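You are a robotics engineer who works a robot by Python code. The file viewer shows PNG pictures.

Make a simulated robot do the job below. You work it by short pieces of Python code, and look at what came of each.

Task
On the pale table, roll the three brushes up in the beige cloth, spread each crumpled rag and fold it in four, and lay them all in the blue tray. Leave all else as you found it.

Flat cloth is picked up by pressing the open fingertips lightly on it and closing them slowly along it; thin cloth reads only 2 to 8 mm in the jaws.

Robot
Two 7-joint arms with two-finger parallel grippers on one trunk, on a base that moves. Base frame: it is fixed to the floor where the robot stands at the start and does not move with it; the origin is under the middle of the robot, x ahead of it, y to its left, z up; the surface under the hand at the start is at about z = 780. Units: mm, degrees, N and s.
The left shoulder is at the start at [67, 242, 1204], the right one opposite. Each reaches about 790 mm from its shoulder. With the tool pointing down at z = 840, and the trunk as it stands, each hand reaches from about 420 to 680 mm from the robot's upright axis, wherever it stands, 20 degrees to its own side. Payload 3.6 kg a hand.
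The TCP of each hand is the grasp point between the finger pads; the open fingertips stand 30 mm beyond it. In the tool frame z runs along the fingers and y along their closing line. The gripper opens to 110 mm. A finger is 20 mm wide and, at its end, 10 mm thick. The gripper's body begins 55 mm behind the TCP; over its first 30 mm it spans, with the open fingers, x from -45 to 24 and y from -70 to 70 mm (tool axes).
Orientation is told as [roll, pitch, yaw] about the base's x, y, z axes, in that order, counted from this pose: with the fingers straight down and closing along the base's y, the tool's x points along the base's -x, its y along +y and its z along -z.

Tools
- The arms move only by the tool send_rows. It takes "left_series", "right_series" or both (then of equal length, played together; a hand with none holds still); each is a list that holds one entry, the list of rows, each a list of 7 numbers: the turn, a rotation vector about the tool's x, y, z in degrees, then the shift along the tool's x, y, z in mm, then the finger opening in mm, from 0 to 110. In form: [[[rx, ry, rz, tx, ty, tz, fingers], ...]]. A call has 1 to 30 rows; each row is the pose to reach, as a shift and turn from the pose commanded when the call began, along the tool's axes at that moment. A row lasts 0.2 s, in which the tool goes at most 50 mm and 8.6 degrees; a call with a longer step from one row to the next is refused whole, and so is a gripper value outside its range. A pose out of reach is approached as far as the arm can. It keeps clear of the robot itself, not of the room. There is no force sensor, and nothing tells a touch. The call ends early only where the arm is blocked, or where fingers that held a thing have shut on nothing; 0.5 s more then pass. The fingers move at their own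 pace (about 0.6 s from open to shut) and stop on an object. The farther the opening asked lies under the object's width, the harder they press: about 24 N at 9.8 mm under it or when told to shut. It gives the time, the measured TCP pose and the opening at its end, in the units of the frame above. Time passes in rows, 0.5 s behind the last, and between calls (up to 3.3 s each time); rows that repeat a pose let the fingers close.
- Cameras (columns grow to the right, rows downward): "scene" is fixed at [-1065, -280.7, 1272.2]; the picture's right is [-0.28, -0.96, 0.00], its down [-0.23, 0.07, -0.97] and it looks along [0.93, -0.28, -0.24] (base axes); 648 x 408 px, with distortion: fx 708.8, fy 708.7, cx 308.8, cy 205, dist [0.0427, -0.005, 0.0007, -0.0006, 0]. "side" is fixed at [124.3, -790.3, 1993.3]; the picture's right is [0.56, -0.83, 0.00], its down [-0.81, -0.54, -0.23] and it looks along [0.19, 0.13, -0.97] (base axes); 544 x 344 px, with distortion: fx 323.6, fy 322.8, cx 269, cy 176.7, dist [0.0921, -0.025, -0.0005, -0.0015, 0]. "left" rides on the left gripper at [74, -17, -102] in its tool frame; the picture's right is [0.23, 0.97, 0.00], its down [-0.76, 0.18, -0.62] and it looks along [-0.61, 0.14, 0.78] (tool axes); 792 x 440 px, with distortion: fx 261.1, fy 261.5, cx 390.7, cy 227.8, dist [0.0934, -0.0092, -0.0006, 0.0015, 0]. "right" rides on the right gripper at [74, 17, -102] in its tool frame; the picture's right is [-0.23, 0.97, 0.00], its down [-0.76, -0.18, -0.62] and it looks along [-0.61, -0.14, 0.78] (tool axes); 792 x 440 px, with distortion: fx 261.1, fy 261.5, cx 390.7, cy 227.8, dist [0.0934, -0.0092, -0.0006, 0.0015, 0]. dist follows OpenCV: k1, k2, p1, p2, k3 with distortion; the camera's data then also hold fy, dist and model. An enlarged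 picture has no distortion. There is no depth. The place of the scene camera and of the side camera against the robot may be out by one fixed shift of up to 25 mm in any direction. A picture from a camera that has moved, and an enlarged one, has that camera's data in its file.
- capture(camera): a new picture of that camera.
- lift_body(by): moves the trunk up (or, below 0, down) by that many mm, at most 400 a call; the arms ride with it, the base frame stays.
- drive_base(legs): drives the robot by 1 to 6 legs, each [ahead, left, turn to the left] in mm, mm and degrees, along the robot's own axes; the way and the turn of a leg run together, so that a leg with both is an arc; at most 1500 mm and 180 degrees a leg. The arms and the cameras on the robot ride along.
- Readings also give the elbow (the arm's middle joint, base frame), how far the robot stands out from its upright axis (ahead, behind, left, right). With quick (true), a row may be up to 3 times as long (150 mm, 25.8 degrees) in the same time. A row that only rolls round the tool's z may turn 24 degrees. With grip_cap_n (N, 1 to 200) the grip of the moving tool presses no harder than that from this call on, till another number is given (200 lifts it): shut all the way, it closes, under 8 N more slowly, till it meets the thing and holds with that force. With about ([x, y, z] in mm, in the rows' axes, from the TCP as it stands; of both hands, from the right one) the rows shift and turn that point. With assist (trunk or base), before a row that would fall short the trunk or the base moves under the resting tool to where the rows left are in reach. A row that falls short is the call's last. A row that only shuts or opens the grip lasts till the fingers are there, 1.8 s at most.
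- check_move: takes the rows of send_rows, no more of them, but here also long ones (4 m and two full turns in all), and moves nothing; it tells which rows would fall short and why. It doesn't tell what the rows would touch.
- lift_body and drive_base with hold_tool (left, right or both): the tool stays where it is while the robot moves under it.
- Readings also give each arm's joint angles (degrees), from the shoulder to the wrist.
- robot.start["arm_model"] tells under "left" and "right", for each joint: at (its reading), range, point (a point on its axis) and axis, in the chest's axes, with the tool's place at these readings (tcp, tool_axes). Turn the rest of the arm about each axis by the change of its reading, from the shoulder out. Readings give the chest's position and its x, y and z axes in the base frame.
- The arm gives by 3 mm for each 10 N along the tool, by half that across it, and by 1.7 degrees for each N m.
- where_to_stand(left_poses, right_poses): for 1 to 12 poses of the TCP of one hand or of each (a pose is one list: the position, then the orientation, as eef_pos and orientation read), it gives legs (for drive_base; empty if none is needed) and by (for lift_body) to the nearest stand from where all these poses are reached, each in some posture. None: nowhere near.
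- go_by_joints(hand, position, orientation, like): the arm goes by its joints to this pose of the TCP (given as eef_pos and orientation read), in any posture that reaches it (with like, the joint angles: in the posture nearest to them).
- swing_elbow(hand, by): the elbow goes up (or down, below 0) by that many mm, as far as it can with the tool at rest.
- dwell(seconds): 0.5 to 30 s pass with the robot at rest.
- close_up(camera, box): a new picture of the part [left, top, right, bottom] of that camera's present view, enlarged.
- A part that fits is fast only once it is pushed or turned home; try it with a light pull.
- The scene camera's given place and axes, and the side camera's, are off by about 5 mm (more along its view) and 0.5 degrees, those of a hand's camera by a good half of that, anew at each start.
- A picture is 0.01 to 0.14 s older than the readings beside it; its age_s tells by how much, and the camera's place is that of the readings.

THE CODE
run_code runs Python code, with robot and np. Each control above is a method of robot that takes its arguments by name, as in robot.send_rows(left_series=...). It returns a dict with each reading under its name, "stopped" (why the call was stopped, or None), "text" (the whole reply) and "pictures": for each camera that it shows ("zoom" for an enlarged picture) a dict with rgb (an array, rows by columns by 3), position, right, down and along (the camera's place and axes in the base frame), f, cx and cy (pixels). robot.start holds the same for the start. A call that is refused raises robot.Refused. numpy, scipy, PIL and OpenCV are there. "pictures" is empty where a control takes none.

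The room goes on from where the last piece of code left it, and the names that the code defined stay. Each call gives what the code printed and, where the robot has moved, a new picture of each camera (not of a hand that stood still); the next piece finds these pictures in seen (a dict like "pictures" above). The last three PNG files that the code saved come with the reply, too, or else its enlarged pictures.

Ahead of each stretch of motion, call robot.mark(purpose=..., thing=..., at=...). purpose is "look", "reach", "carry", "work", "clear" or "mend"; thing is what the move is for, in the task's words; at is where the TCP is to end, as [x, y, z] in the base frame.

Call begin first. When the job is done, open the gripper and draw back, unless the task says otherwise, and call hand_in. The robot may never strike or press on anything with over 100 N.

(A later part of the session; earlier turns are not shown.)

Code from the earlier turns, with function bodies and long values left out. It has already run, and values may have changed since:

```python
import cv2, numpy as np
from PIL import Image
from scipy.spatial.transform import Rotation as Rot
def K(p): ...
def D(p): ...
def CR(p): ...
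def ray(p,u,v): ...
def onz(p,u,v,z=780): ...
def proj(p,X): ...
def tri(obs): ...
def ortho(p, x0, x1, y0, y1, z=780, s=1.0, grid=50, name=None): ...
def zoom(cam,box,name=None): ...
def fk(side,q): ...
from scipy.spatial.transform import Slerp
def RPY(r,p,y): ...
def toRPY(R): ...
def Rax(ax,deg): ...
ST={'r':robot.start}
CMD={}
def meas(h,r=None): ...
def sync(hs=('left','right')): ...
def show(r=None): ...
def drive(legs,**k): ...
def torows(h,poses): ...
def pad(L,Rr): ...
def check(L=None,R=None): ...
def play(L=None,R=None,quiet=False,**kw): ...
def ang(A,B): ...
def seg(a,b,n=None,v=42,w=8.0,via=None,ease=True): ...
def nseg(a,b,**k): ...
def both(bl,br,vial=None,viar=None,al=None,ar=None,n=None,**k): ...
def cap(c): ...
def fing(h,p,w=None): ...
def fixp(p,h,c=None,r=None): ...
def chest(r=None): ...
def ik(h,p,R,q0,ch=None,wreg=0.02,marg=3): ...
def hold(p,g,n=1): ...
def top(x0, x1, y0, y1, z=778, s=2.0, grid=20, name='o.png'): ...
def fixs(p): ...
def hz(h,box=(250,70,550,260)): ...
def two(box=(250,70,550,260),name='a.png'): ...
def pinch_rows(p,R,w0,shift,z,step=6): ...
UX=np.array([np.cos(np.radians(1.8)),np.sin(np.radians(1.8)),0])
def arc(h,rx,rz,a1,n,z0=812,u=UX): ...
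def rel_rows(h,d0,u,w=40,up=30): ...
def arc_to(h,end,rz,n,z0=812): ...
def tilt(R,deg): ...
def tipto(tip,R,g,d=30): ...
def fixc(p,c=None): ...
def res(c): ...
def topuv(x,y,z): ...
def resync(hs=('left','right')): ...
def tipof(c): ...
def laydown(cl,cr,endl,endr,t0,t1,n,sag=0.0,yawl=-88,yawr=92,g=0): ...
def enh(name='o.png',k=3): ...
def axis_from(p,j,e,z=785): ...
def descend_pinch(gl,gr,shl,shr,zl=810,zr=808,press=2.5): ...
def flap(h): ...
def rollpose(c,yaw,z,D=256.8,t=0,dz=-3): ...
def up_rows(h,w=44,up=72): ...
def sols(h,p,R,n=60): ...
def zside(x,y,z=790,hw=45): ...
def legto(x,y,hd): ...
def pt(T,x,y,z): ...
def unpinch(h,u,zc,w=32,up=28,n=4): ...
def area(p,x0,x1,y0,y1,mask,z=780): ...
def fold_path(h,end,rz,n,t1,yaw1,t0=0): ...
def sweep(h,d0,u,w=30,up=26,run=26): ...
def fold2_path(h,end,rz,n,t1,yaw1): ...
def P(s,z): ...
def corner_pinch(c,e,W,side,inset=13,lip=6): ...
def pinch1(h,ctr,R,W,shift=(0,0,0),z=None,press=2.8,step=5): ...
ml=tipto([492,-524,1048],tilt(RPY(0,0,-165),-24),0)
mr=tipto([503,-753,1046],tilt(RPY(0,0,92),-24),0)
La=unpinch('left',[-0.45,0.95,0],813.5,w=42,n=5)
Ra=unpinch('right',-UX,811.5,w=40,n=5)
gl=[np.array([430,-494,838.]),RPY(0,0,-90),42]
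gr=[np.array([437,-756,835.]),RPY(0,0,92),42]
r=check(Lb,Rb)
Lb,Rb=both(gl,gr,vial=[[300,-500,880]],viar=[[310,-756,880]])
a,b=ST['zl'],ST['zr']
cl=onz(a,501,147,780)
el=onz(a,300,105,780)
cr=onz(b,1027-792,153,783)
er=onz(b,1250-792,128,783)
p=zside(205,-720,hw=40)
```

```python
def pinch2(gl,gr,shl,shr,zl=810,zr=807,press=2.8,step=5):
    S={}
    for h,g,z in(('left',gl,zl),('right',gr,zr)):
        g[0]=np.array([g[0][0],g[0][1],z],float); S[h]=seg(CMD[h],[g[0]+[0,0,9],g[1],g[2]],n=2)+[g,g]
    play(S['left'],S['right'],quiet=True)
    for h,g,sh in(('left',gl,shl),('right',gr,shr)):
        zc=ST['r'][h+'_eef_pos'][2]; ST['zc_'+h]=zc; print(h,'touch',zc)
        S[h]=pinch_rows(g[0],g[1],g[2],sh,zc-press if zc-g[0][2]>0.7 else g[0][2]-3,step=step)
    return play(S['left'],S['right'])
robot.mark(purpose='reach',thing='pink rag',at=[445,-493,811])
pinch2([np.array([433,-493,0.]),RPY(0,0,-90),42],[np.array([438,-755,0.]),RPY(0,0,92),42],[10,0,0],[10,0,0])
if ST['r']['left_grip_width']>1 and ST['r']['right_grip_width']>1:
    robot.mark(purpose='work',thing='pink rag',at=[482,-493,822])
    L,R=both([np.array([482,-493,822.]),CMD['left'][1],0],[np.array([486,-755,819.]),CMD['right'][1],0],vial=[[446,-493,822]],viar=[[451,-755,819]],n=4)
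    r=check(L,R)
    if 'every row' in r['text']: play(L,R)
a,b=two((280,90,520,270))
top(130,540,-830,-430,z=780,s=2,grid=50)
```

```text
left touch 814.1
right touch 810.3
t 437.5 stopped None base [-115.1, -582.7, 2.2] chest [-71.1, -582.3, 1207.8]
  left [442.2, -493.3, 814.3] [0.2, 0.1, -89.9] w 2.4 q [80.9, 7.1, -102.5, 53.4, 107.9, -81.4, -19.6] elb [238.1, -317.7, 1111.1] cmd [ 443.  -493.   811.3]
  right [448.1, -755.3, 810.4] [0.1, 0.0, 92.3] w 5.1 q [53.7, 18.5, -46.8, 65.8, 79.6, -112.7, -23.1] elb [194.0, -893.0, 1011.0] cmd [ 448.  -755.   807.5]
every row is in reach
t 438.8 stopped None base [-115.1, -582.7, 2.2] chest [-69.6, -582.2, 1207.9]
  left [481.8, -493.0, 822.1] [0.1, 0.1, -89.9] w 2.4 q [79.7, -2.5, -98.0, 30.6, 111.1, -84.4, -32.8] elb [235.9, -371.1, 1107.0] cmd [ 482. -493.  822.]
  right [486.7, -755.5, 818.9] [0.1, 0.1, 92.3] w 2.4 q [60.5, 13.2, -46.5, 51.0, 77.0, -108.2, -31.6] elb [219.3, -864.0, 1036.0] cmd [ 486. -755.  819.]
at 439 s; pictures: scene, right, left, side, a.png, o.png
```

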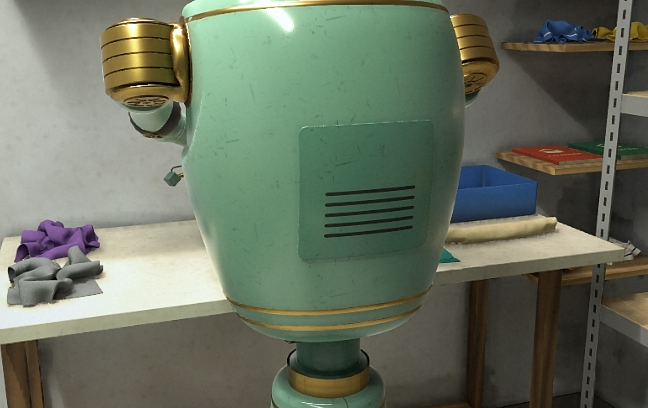

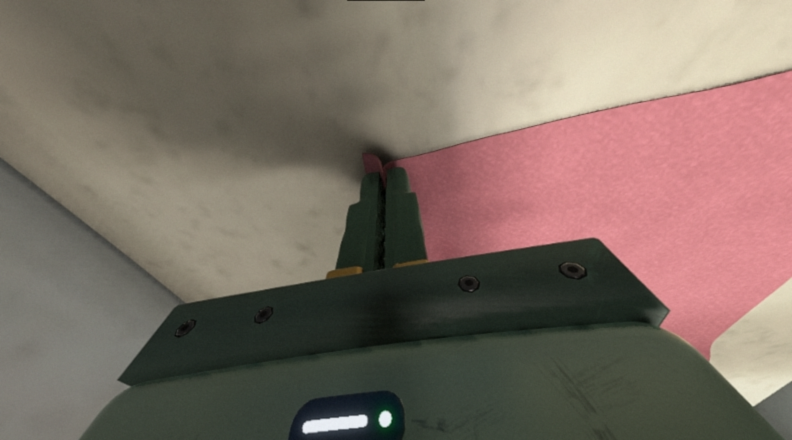

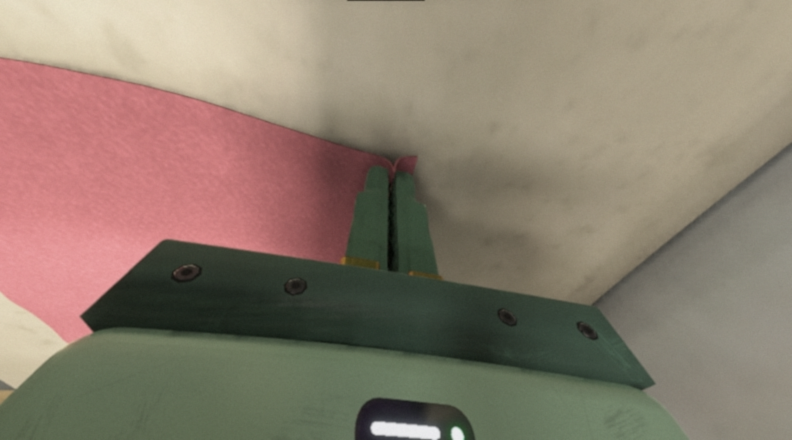

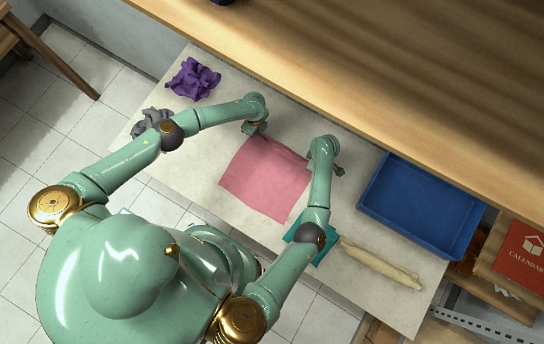

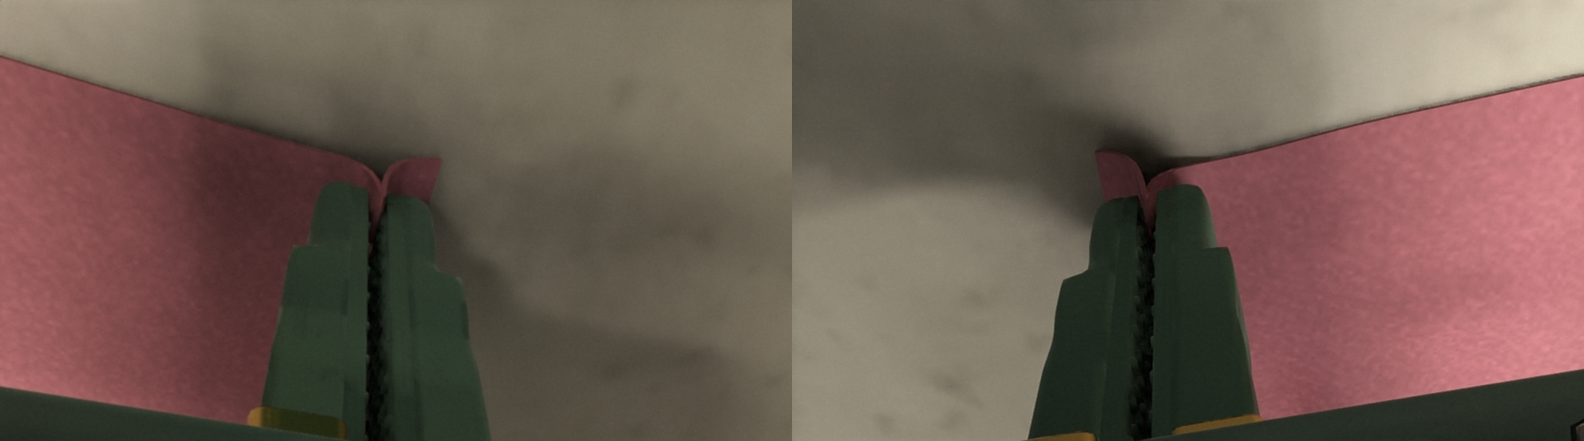

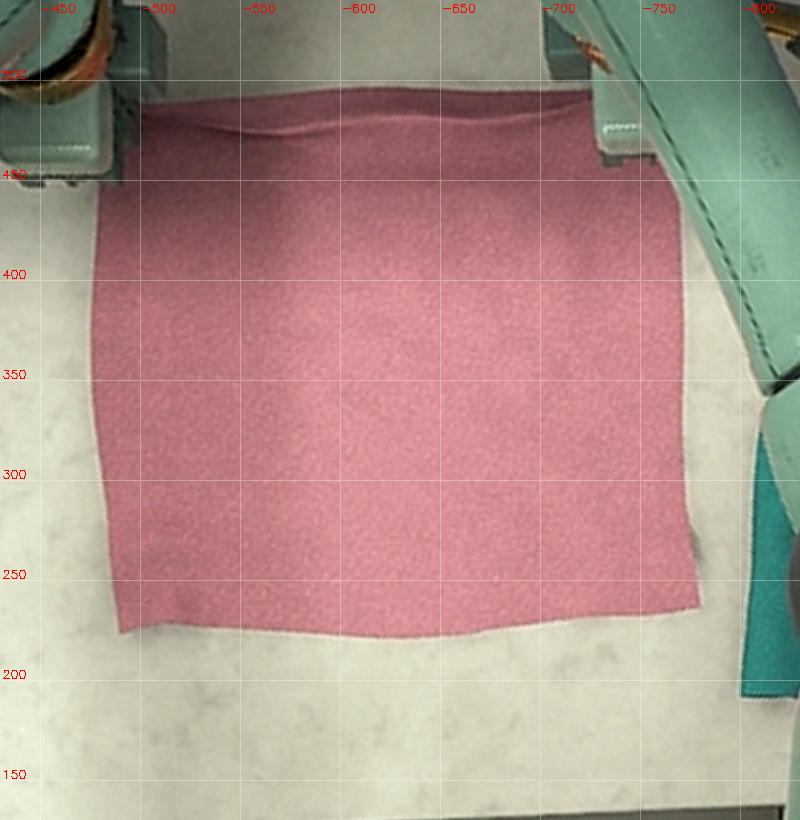

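```python
for t1 in(-42,-35,-28):
    L=fold_path('left',[263,-503,797],82,12,t1,-87.5); R=fold_path('right',[273,-764,795],82,12,-42,92.5)
    sv={h:CMD[h] for h in CMD}
    CMD['left'],CMD['right']=L[-1],R[-1]
    SL=sweep('left',[0,0,0],-UX,run=32); SR=sweep('right',[0,0,0],-UX,run=32)
    CMD.update(sv)
    r=check(L+SL,R+SR)
    if 'every row' in r['text']: break
print(t1)
if 'every row' in r['text']:
    robot.mark(purpose='work',thing='pink rag',at=[245,-503,820])
    play(L,R)
    a,b=two((250,70,550,280))
    top(130,440,-830,-430,z=785,s=2,grid=50)
```

```text
left hand would fall short: row 17, 18 (row 17: the arm would meet the robot's body; short by 10.0 mm and 0.0 degrees; the last pose is in reach with the trunk moved by 50.0 mm; with assist the robot looks for a place from which the rows are in reach)
every row is in reach
-35
t 441.6 stopped None base [-115.0, -582.7, 2.2] chest [-70.2, -582.1, 1208.5]
  left [245.3, -503.7, 821.8] [35.1, -0.2, -87.7] w 2.4 q [83.0, 15.0, -127.1, 121.5, 55.5, -102.7, 69.5] elb [231.0, -269.9, 1113.0] cmd [ 245.8 -503.7  821.6]
  right [252.4, -765.7, 817.7] [-42.2, 0.0, 92.6] w 2.4 q [14.1, 47.9, -58.8, 131.0, 15.3, -89.1, 8.1] elb [9.0, -1036.0, 981.9] cmd [ 252.9 -764.8  817.3]
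at 442 s; pictures: scene, right, left, side, a.png, o.png
```

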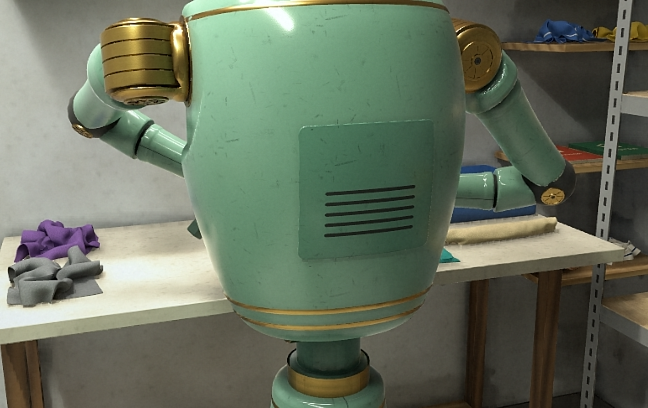

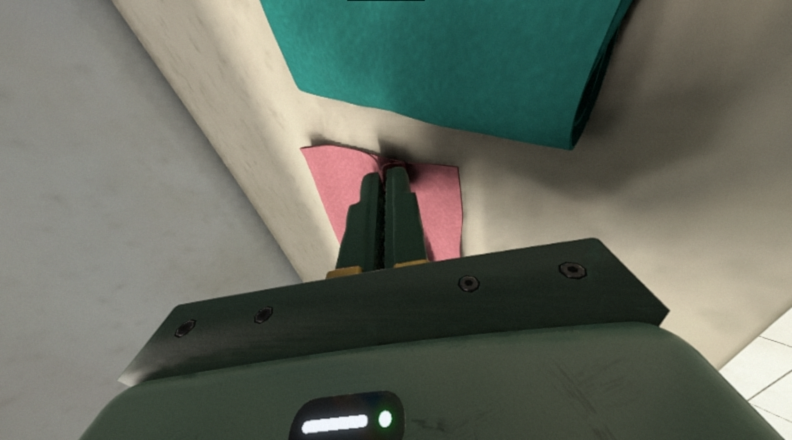

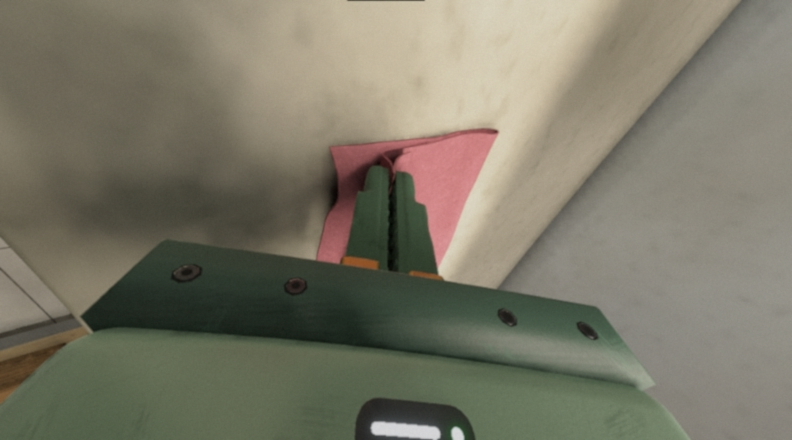

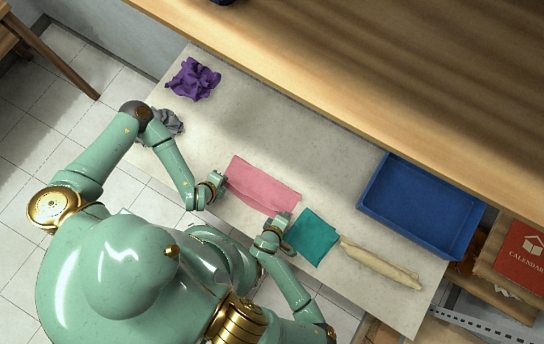

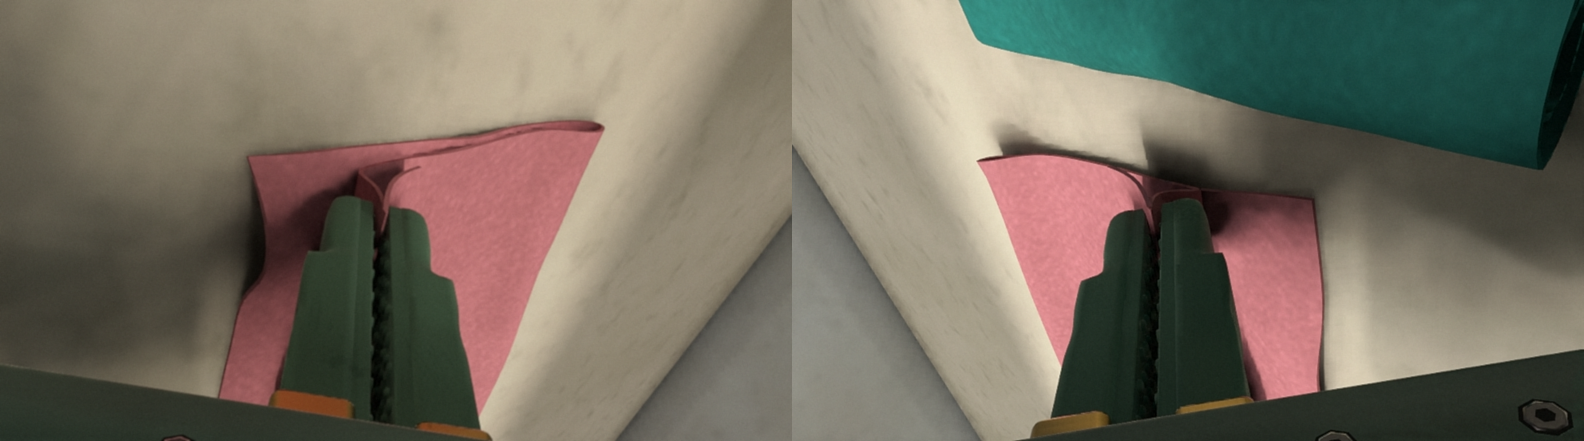

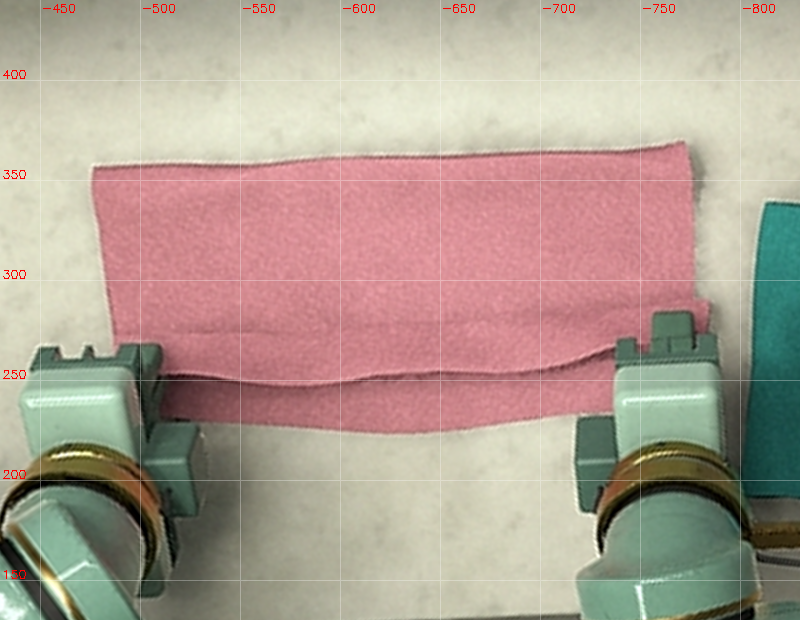

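```python
robot.mark(purpose='work',thing='pink rag',at=[214,-504,848])
play(SL,SR)
a,b=two((250,70,550,280))
top(130,440,-830,-430,z=785,s=2,grid=50)
```

```text
t 443.2 stopped None base [-115.1, -582.7, 2.2] chest [-69.7, -582.1, 1207.3]
  left [213.0, -504.4, 848.1] [35.1, -0.3, -87.8] w 29.7 q [83.9, 14.2, -126.1, 129.7, 62.3, -113.4, 78.0] elb [233.9, -275.0, 1116.2] cmd [ 213.8 -504.7  847.6]
  right [220.3, -766.9, 843.4] [-42.1, 0.1, 92.4] w 30.0 q [9.5, 49.5, -57.5, 139.7, 15.9, -96.7, 10.3] elb [-9.2, -1043.1, 983.9] cmd [ 221.  -765.8  843.3]
at 443 s; pictures: scene, right, left, side, a.png, o.png
```

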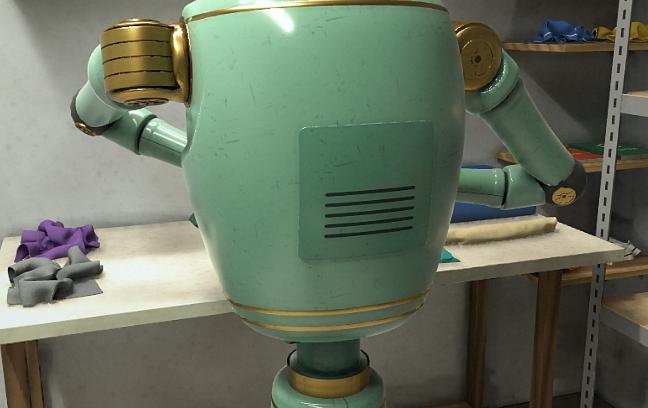

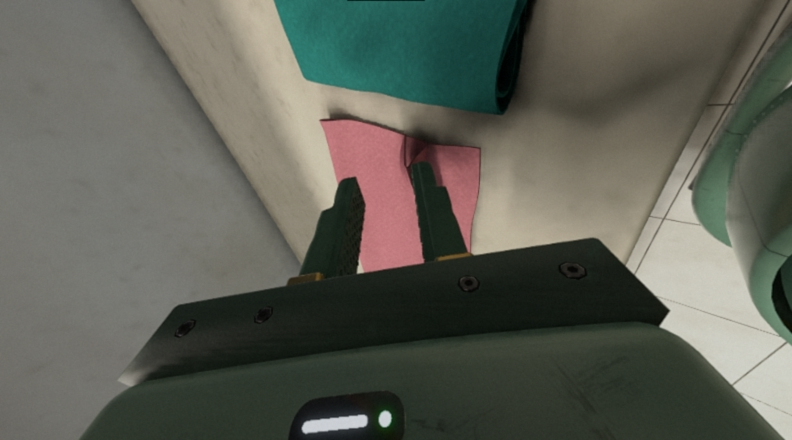

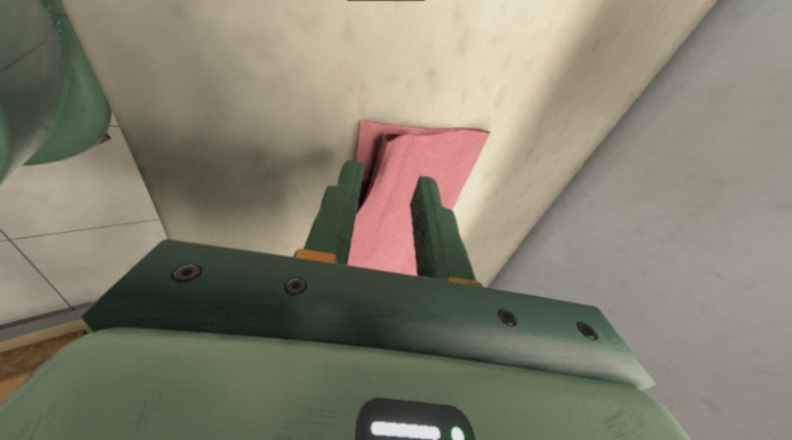

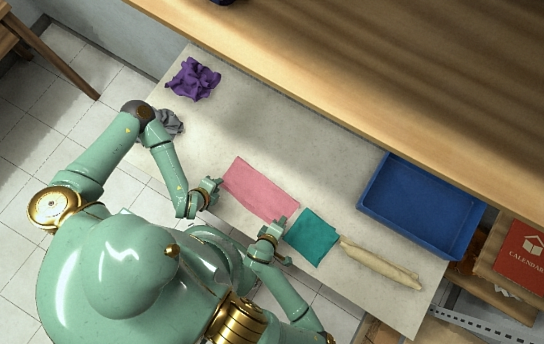

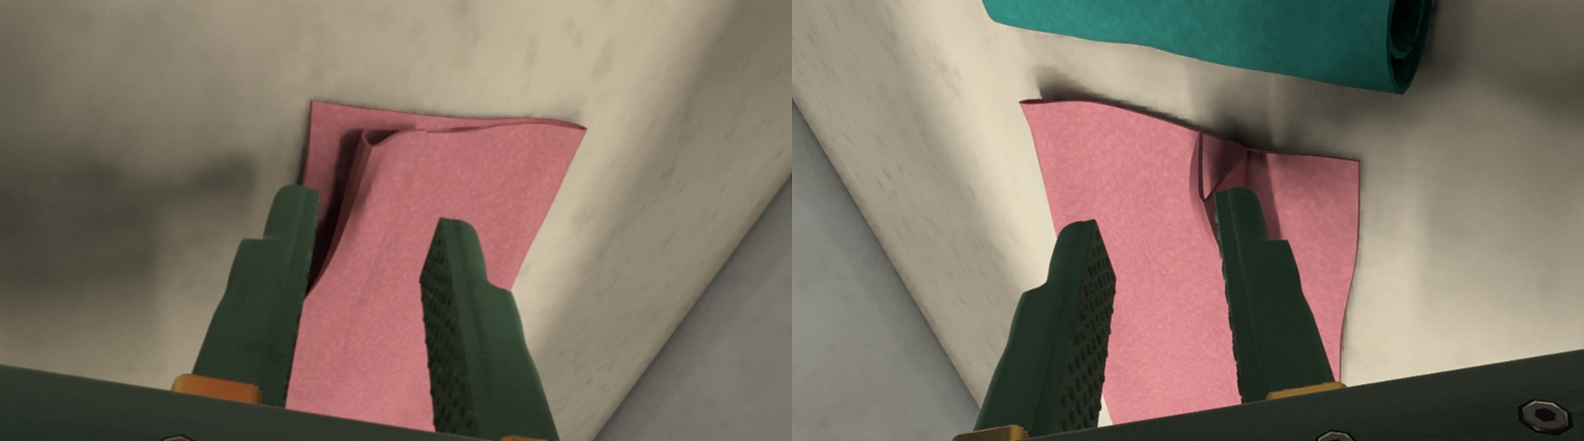

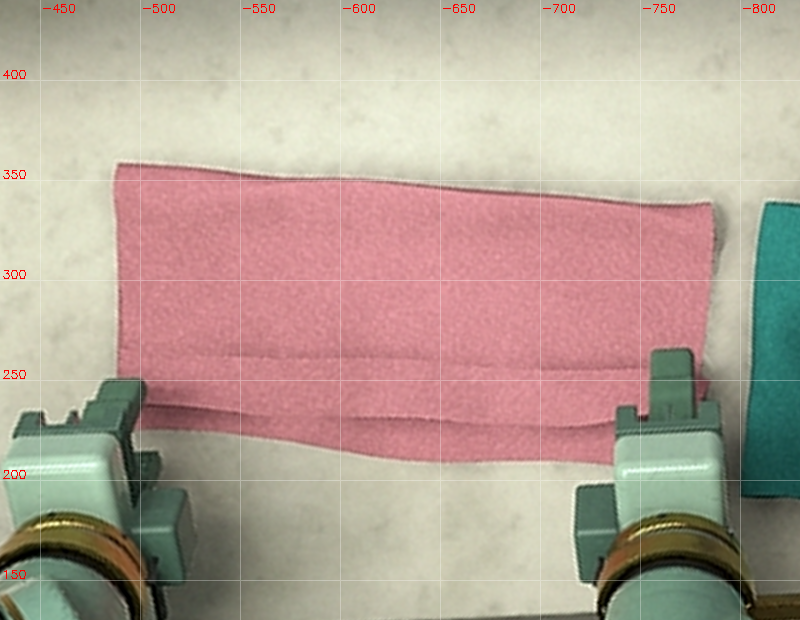

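```python
robot.mark(purpose='work',thing='pink rag',at=[200,-528,818])
Rl,Rr=RPY(0,0,-93),RPY(0,0,87); u=np.array([-0.998,0.06,0])
cl0=np.array([282,-530,0.]); cr0=np.array([276,-742,0.])
def PL(s,z): return [cl0+u*s+[0,0,z+4],Rl,6]
def PR(s,z): return [cr0+u*s+[0,0,z],Rr,6]
La,Ra=both(PL(-4,828),PR(-4,828),vial=[[260,-520,865]],viar=[[260,-750,862]])
prof=[(0,816),(8,813.5),(22,813.5),(38,813.5),(54,813.5),(68,813.5),(78,816),(82,828),(80,850)]
Lb=[PL(*p) for p in prof]; Rb=[PR(*p) for p in prof]
r=check(La+Lb,Ra+Rb)
if 'every row' in r['text']:
    play(La+Lb,Ra+Rb)
    a,b=two((250,70,550,280))
    top(130,440,-830,-430,z=785,s=2,grid=50)
```

```text
every row is in reach
t 447.0 stopped None base [-115.1, -582.7, 2.2] chest [-69.6, -582.1, 1207.7]
  left [201.8, -525.5, 854.2] [0.1, 0.2, -93.0] w 5.9 q [89.7, 17.4, -115.0, 118.3, 93.4, -83.4, 35.0] elb [239.0, -260.1, 1152.0] cmd [ 202.2 -525.2  854. ]
  right [195.5, -738.4, 850.0] [0.1, -0.2, 87.0] w 5.9 q [28.1, 37.8, -51.1, 131.5, 95.8, -139.4, 35.0] elb [75.0, -992.0, 968.1] cmd [ 196.2 -737.2  850. ]
at 447 s; pictures: scene, right, left, side, a.png, o.png
```

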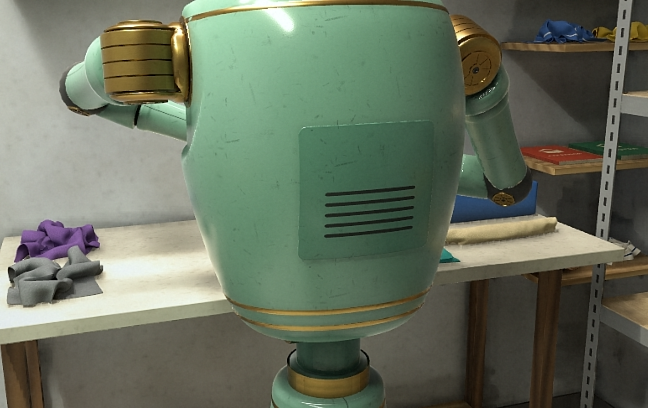

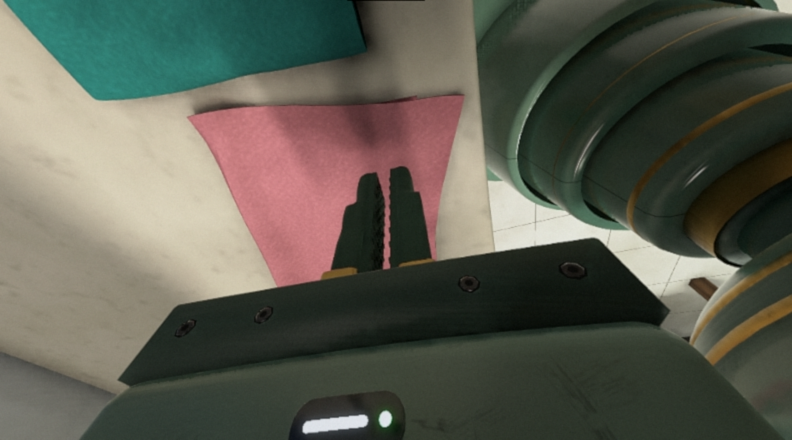

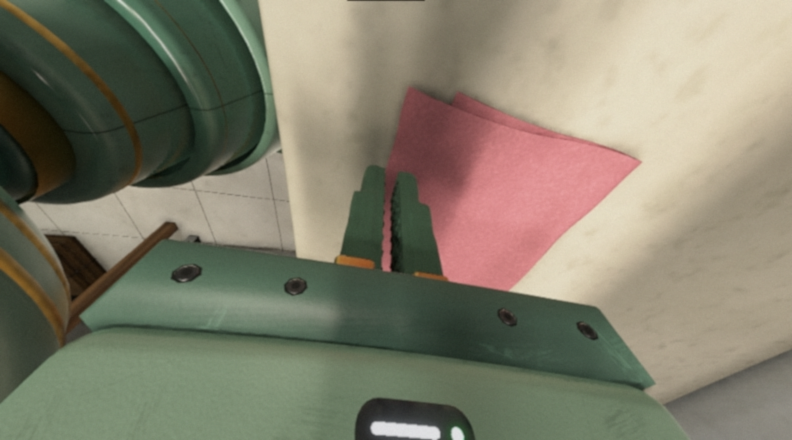

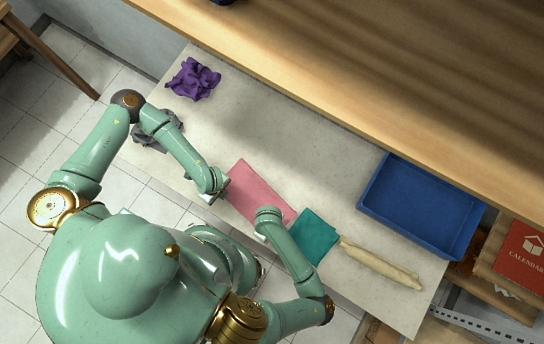

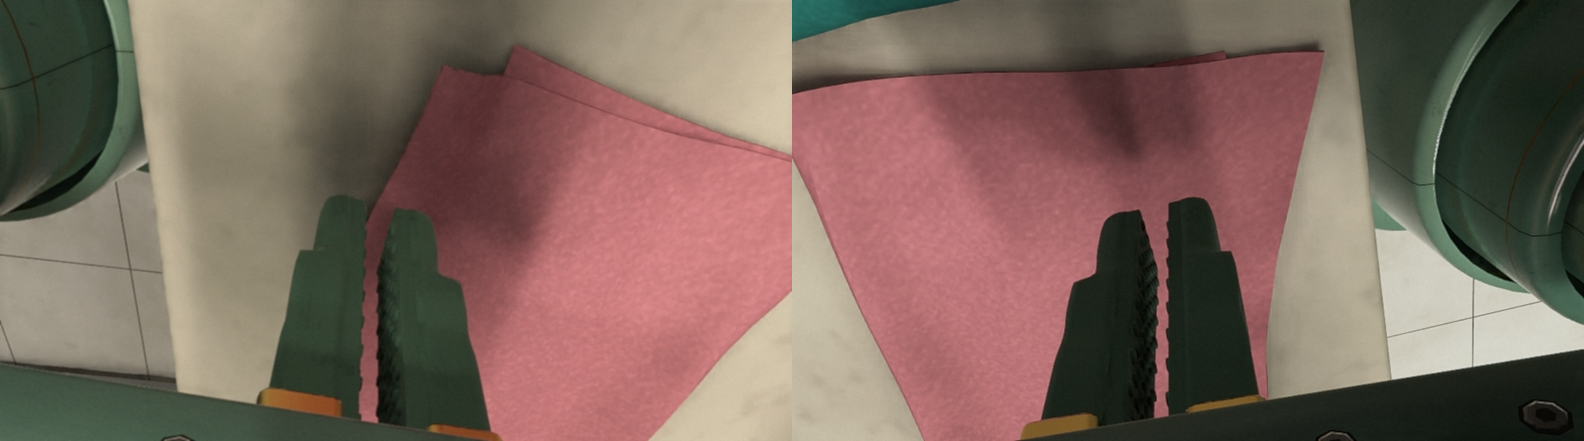

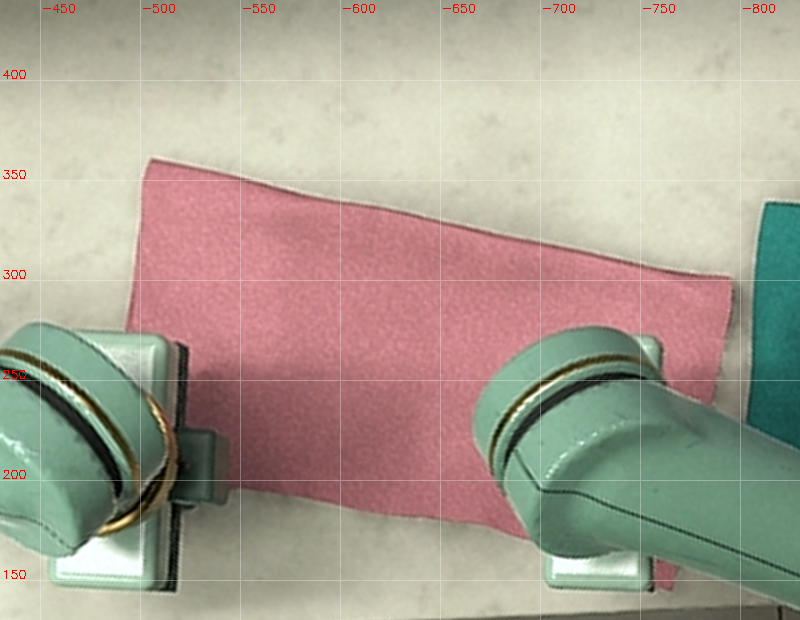

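```python
a,b=ST['zl'],ST['zr']
print('L top',onz(a,443,67,783).round(0),'L bot',onz(a,517,45,780).round(0),'R top',onz(b,1324-792,52,781).round(0),'R bot',onz(b,1225-792,52,780).round(0))
robot.mark(purpose='reach',thing='pink rag',at=[262,-637,842])
gl=[np.array([280,-330,930.]),RPY(0,0,-88),40]; gr=[np.array([262,-637,842.]),RPY(0,0,-11),72]
L,R=both(gl,gr,vial=[[215,-480,920]],viar=[[230,-720,885]],w=8.2)
r=check(L,R)
if 'every row' in r['text']:
    play(L,R)
    z=fixp(cap('right'),'right'); ST['z']=z
    ortho(z,130,400,-830,-450,z=783,s=2,grid=50,name='a.png')
    top(130,400,-830,-450,z=785,s=2,grid=50)
```

```text
L top [ 217. -490.  783.] L bot [ 237. -481.  780.] R top [ 143. -762.  781.] R bot [ 169. -769.  780.]
every row is in reach
t 450.4 stopped None base [-115.1, -582.7, 2.2] chest [-69.5, -581.6, 1208.1]
  left [280.5, -330.2, 930.3] [-0.2, -0.1, -88.3] w 40.0 q [102.0, 54.0, -112.4, 120.1, 108.0, -86.1, 1.1] elb [135.9, -96.0, 1211.1] cmd [ 280. -330.  930.]
  right [261.9, -638.0, 842.0] [-0.1, 0.1, -11.1] w 71.8 q [45.3, 20.8, -63.5, 109.3, 93.9, -133.7, 133.0] elb [156.9, -902.0, 975.9] cmd [ 262. -637.  842.]
at 450 s; pictures: scene, right, left, side, a.png, o.png
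```

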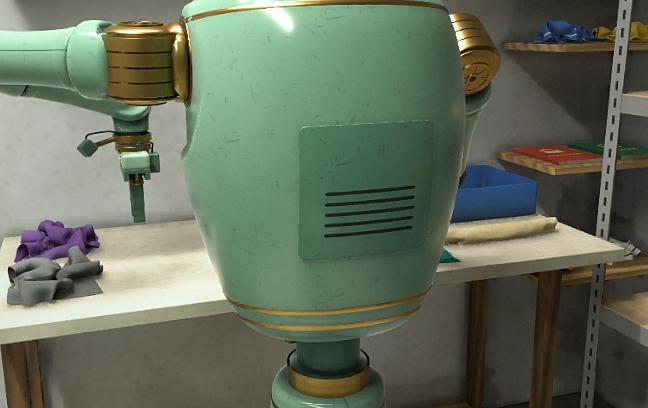

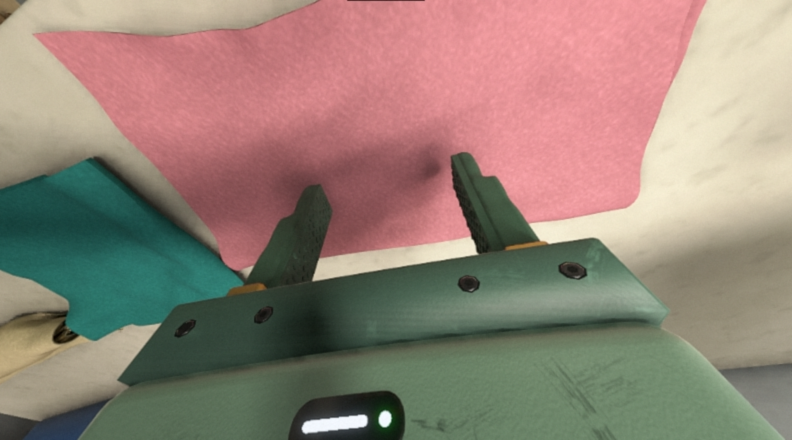

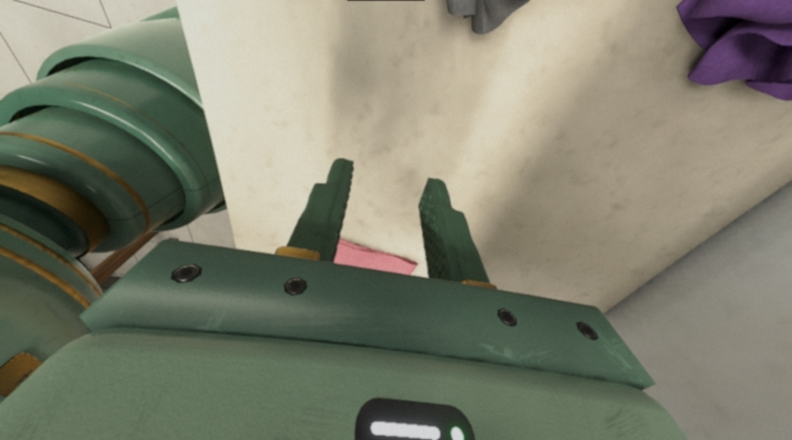

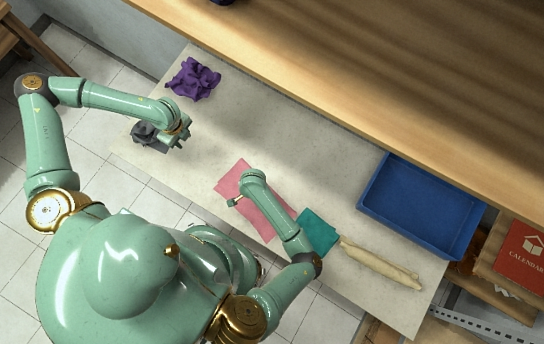

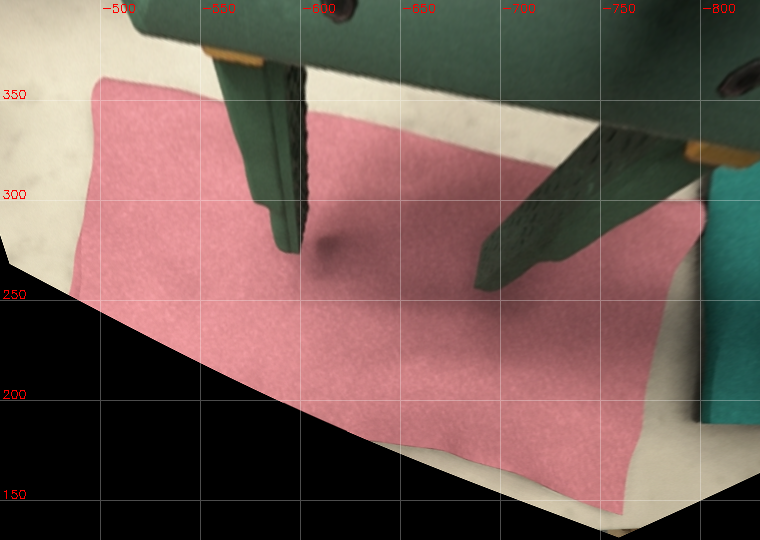

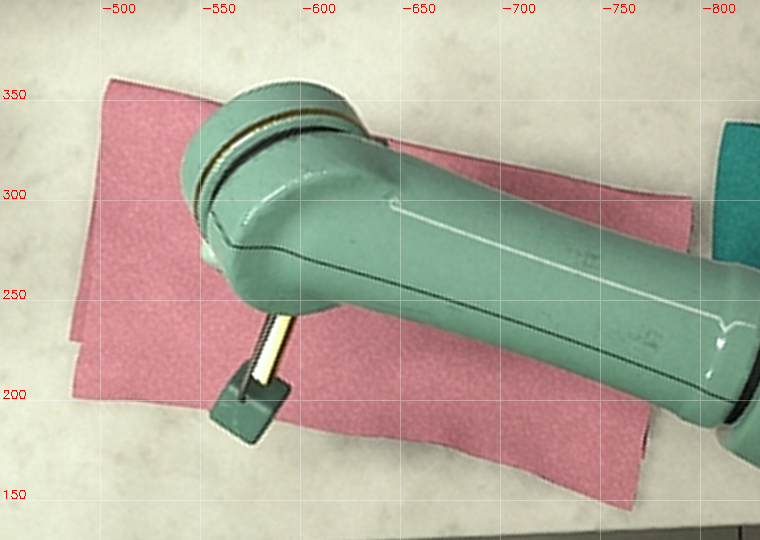

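```python
robot.mark(purpose='work',thing='pink rag',at=[262,-638,812])
pinch1('right',[262,-637.5],RPY(0,0,-11),72,z=810,step=7)
z=hz('right',(120,0,660,330)); Image.fromarray(z['rgb']).save('a.png'); ST['z']=z
top(130,400,-830,-450,z=785,s=2,grid=50)
```

```text
right touch 812.4 cmd 810
t 461.0 stopped None base [-115.1, -582.7, 2.2] chest [-70.3, -581.7, 1208.3]
  left [279.8, -330.1, 930.3] [-0.2, -0.1, -87.8] w 40.0 q [102.0, 54.0, -112.5, 120.1, 107.9, -86.1, 1.7] elb [135.9, -96.0, 1211.1] cmd [ 280. -330.  930.]
  right [262.4, -637.8, 812.4] [0.4, -0.2, -11.2] w 3.8 q [40.3, 19.7, -61.6, 106.0, 85.1, -128.8, 125.5] elb [138.0, -897.2, 958.8] cmd [ 262.  -637.5  809.6]
at 461 s; pictures: scene, right, side, a.png, o.png
```

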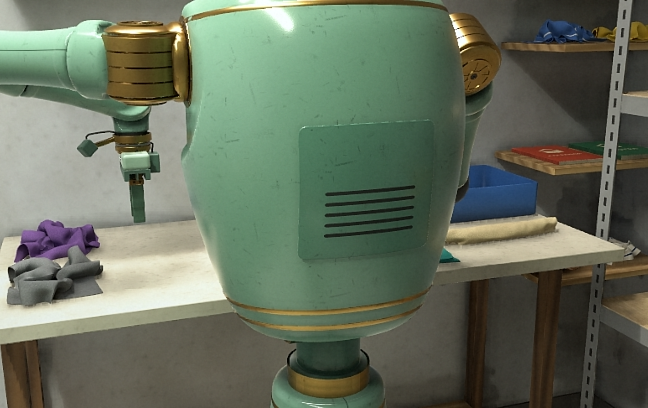

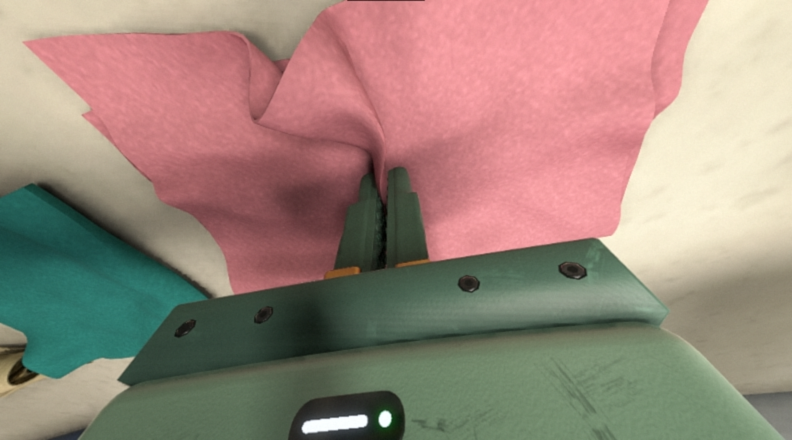

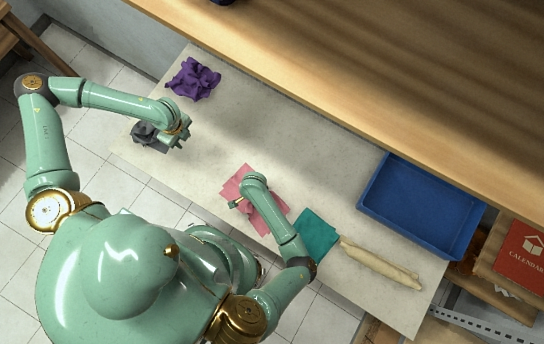

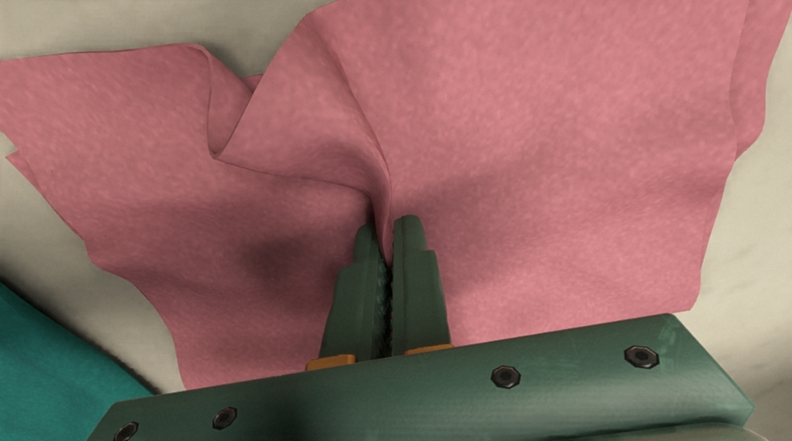

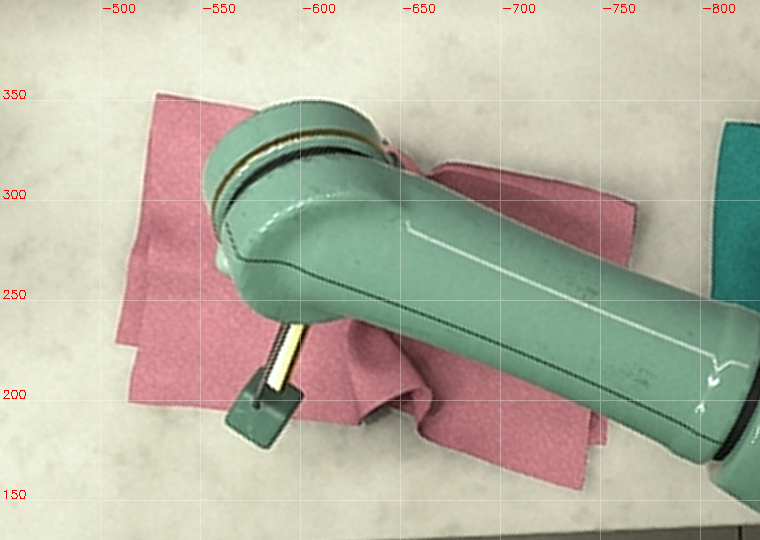

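```python
robot.mark(purpose='work',thing='pink rag',at=[275,-618,948])
g=[np.array([275,-618,948.]),RPY(0,0,0),0]
R=seg(CMD['right'],g,via=[[264,-636,880]],v=30)
r=check(None,R)
if 'every row' in r['text']:
    play(None,R)
    z=hz('right',(200,0,600,280)); Image.fromarray(z['rgb']).save('a.png'); ST['z']=z
    zl=hz('left',(280,130,500,290)); Image.fromarray(zl['rgb']).save('b.png')
    top(150,400,-750,-500,z=850,s=3,grid=50)
```

```text
every row is in reach
t 462.6 stopped None base [-115.1, -582.7, 2.2] chest [-69.5, -581.9, 1207.8]
  left [280.2, -330.1, 930.1] [-0.2, -0.1, -87.8] w 40.0 q [102.0, 54.0, -112.5, 120.2, 108.0, -86.1, 1.7] elb [136.0, -95.2, 1211.0] cmd [ 280. -330.  930.]
  right [274.5, -618.7, 948.4] [0.2, 0.0, -0.1] w 3.5 q [67.1, 20.2, -69.8, 112.9, 118.3, -137.6, 138.3] elb [228.0, -895.0, 1061.7] cmd [ 275. -618.  948.]
at 464 s; pictures: scene, right, side, a.png, b.png, o.png
```

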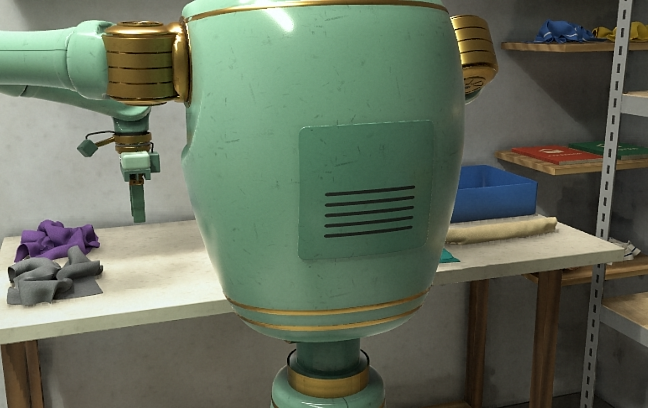

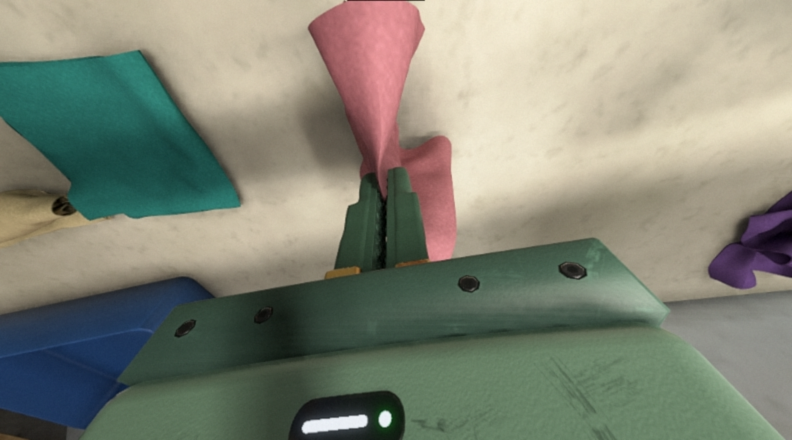

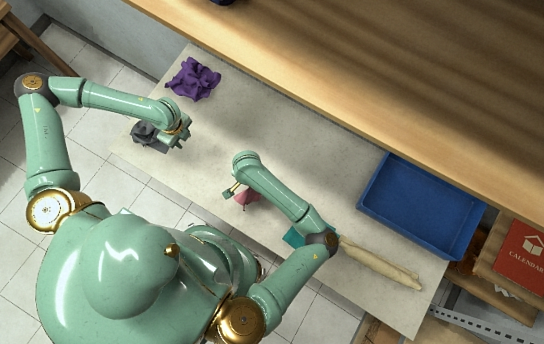

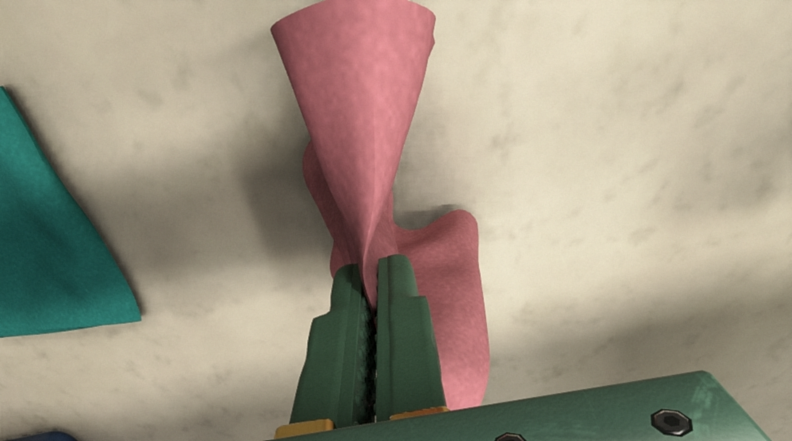

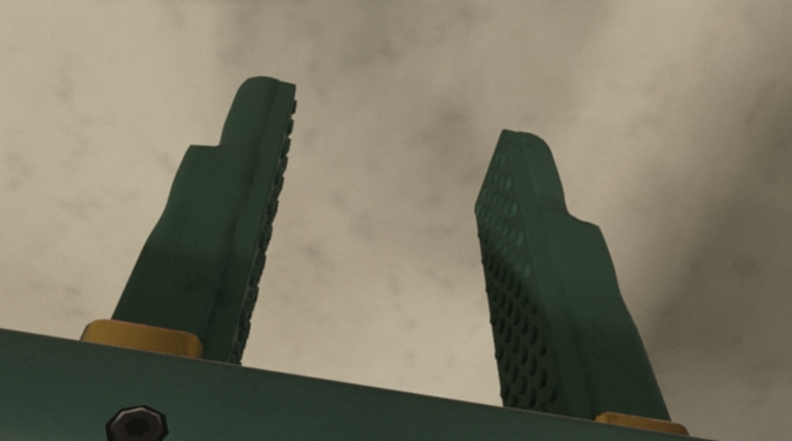

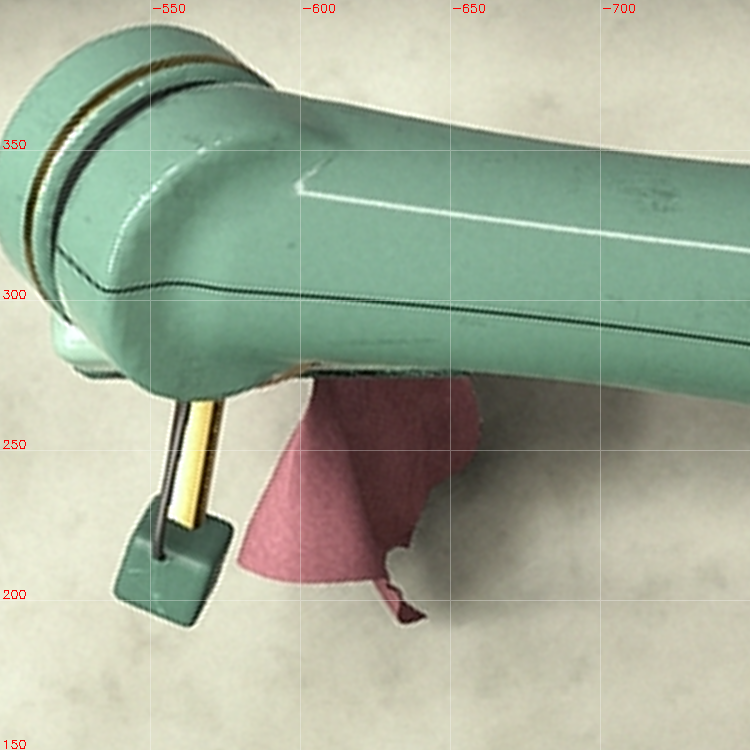

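```python
def lay1(h,end,t1,yaw,n,sag=0.0,lead=0.0):
    c=CMD[h]; a=tipof(c); end=np.array(end,float)
    R1=Rax([0,0,1],yaw[1])@Rax([1,0,0],t1)@RPY(0,0,yaw[0])
    sl=Slerp([0,1],Rot.from_matrix([c[1],R1])); w_=np.ones(n); w_[0]=w_[-1]=0.6; out=[]
    for s in np.minimum(np.cumsum(w_)/w_.sum(),1):
        p=a+(end-a)*s; p[2]=a[2]+(end[2]-a[2])*(s+sag*s*(1-s))
        out.append(tipto(p,sl(s).as_matrix(),0))
    return out
F=lay1('right',[268,-745,803],38,(0,0),9)
r=check(None,F)
if 'every row' in r['text']:
    robot.mark(purpose='work',thing='pink rag',at=[268,-763,827])
    play(None,F)
    z=hz('right',(200,0,600,280)); Image.fromarray(z['rgb']).save('a.png'); ST['z']=z
    top(150,400,-830,-560,z=790,s=3,grid=50)
```

```text
every row is in reach
t 466.0 stopped None base [-115.1, -582.7, 2.2] chest [-69.8, -582.0, 1208.7]
  left [280.1, -330.2, 930.1] [-0.2, -0.1, -87.8] w 40.0 q [101.9, 54.0, -112.5, 120.1, 107.9, -86.0, 1.6] elb [136.1, -96.0, 1210.8] cmd [ 280. -330.  930.]
  right [267.8, -764.7, 825.9] [38.0, 0.1, 0.2] w 3.5 q [10.1, 36.9, -16.9, 110.6, 99.6, -97.1, 57.4] elb [6.0, -1002.2, 952.9] cmd [ 268.  -763.5  826.6]
at 466 s; pictures: scene, right, side, a.png, o.png
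```

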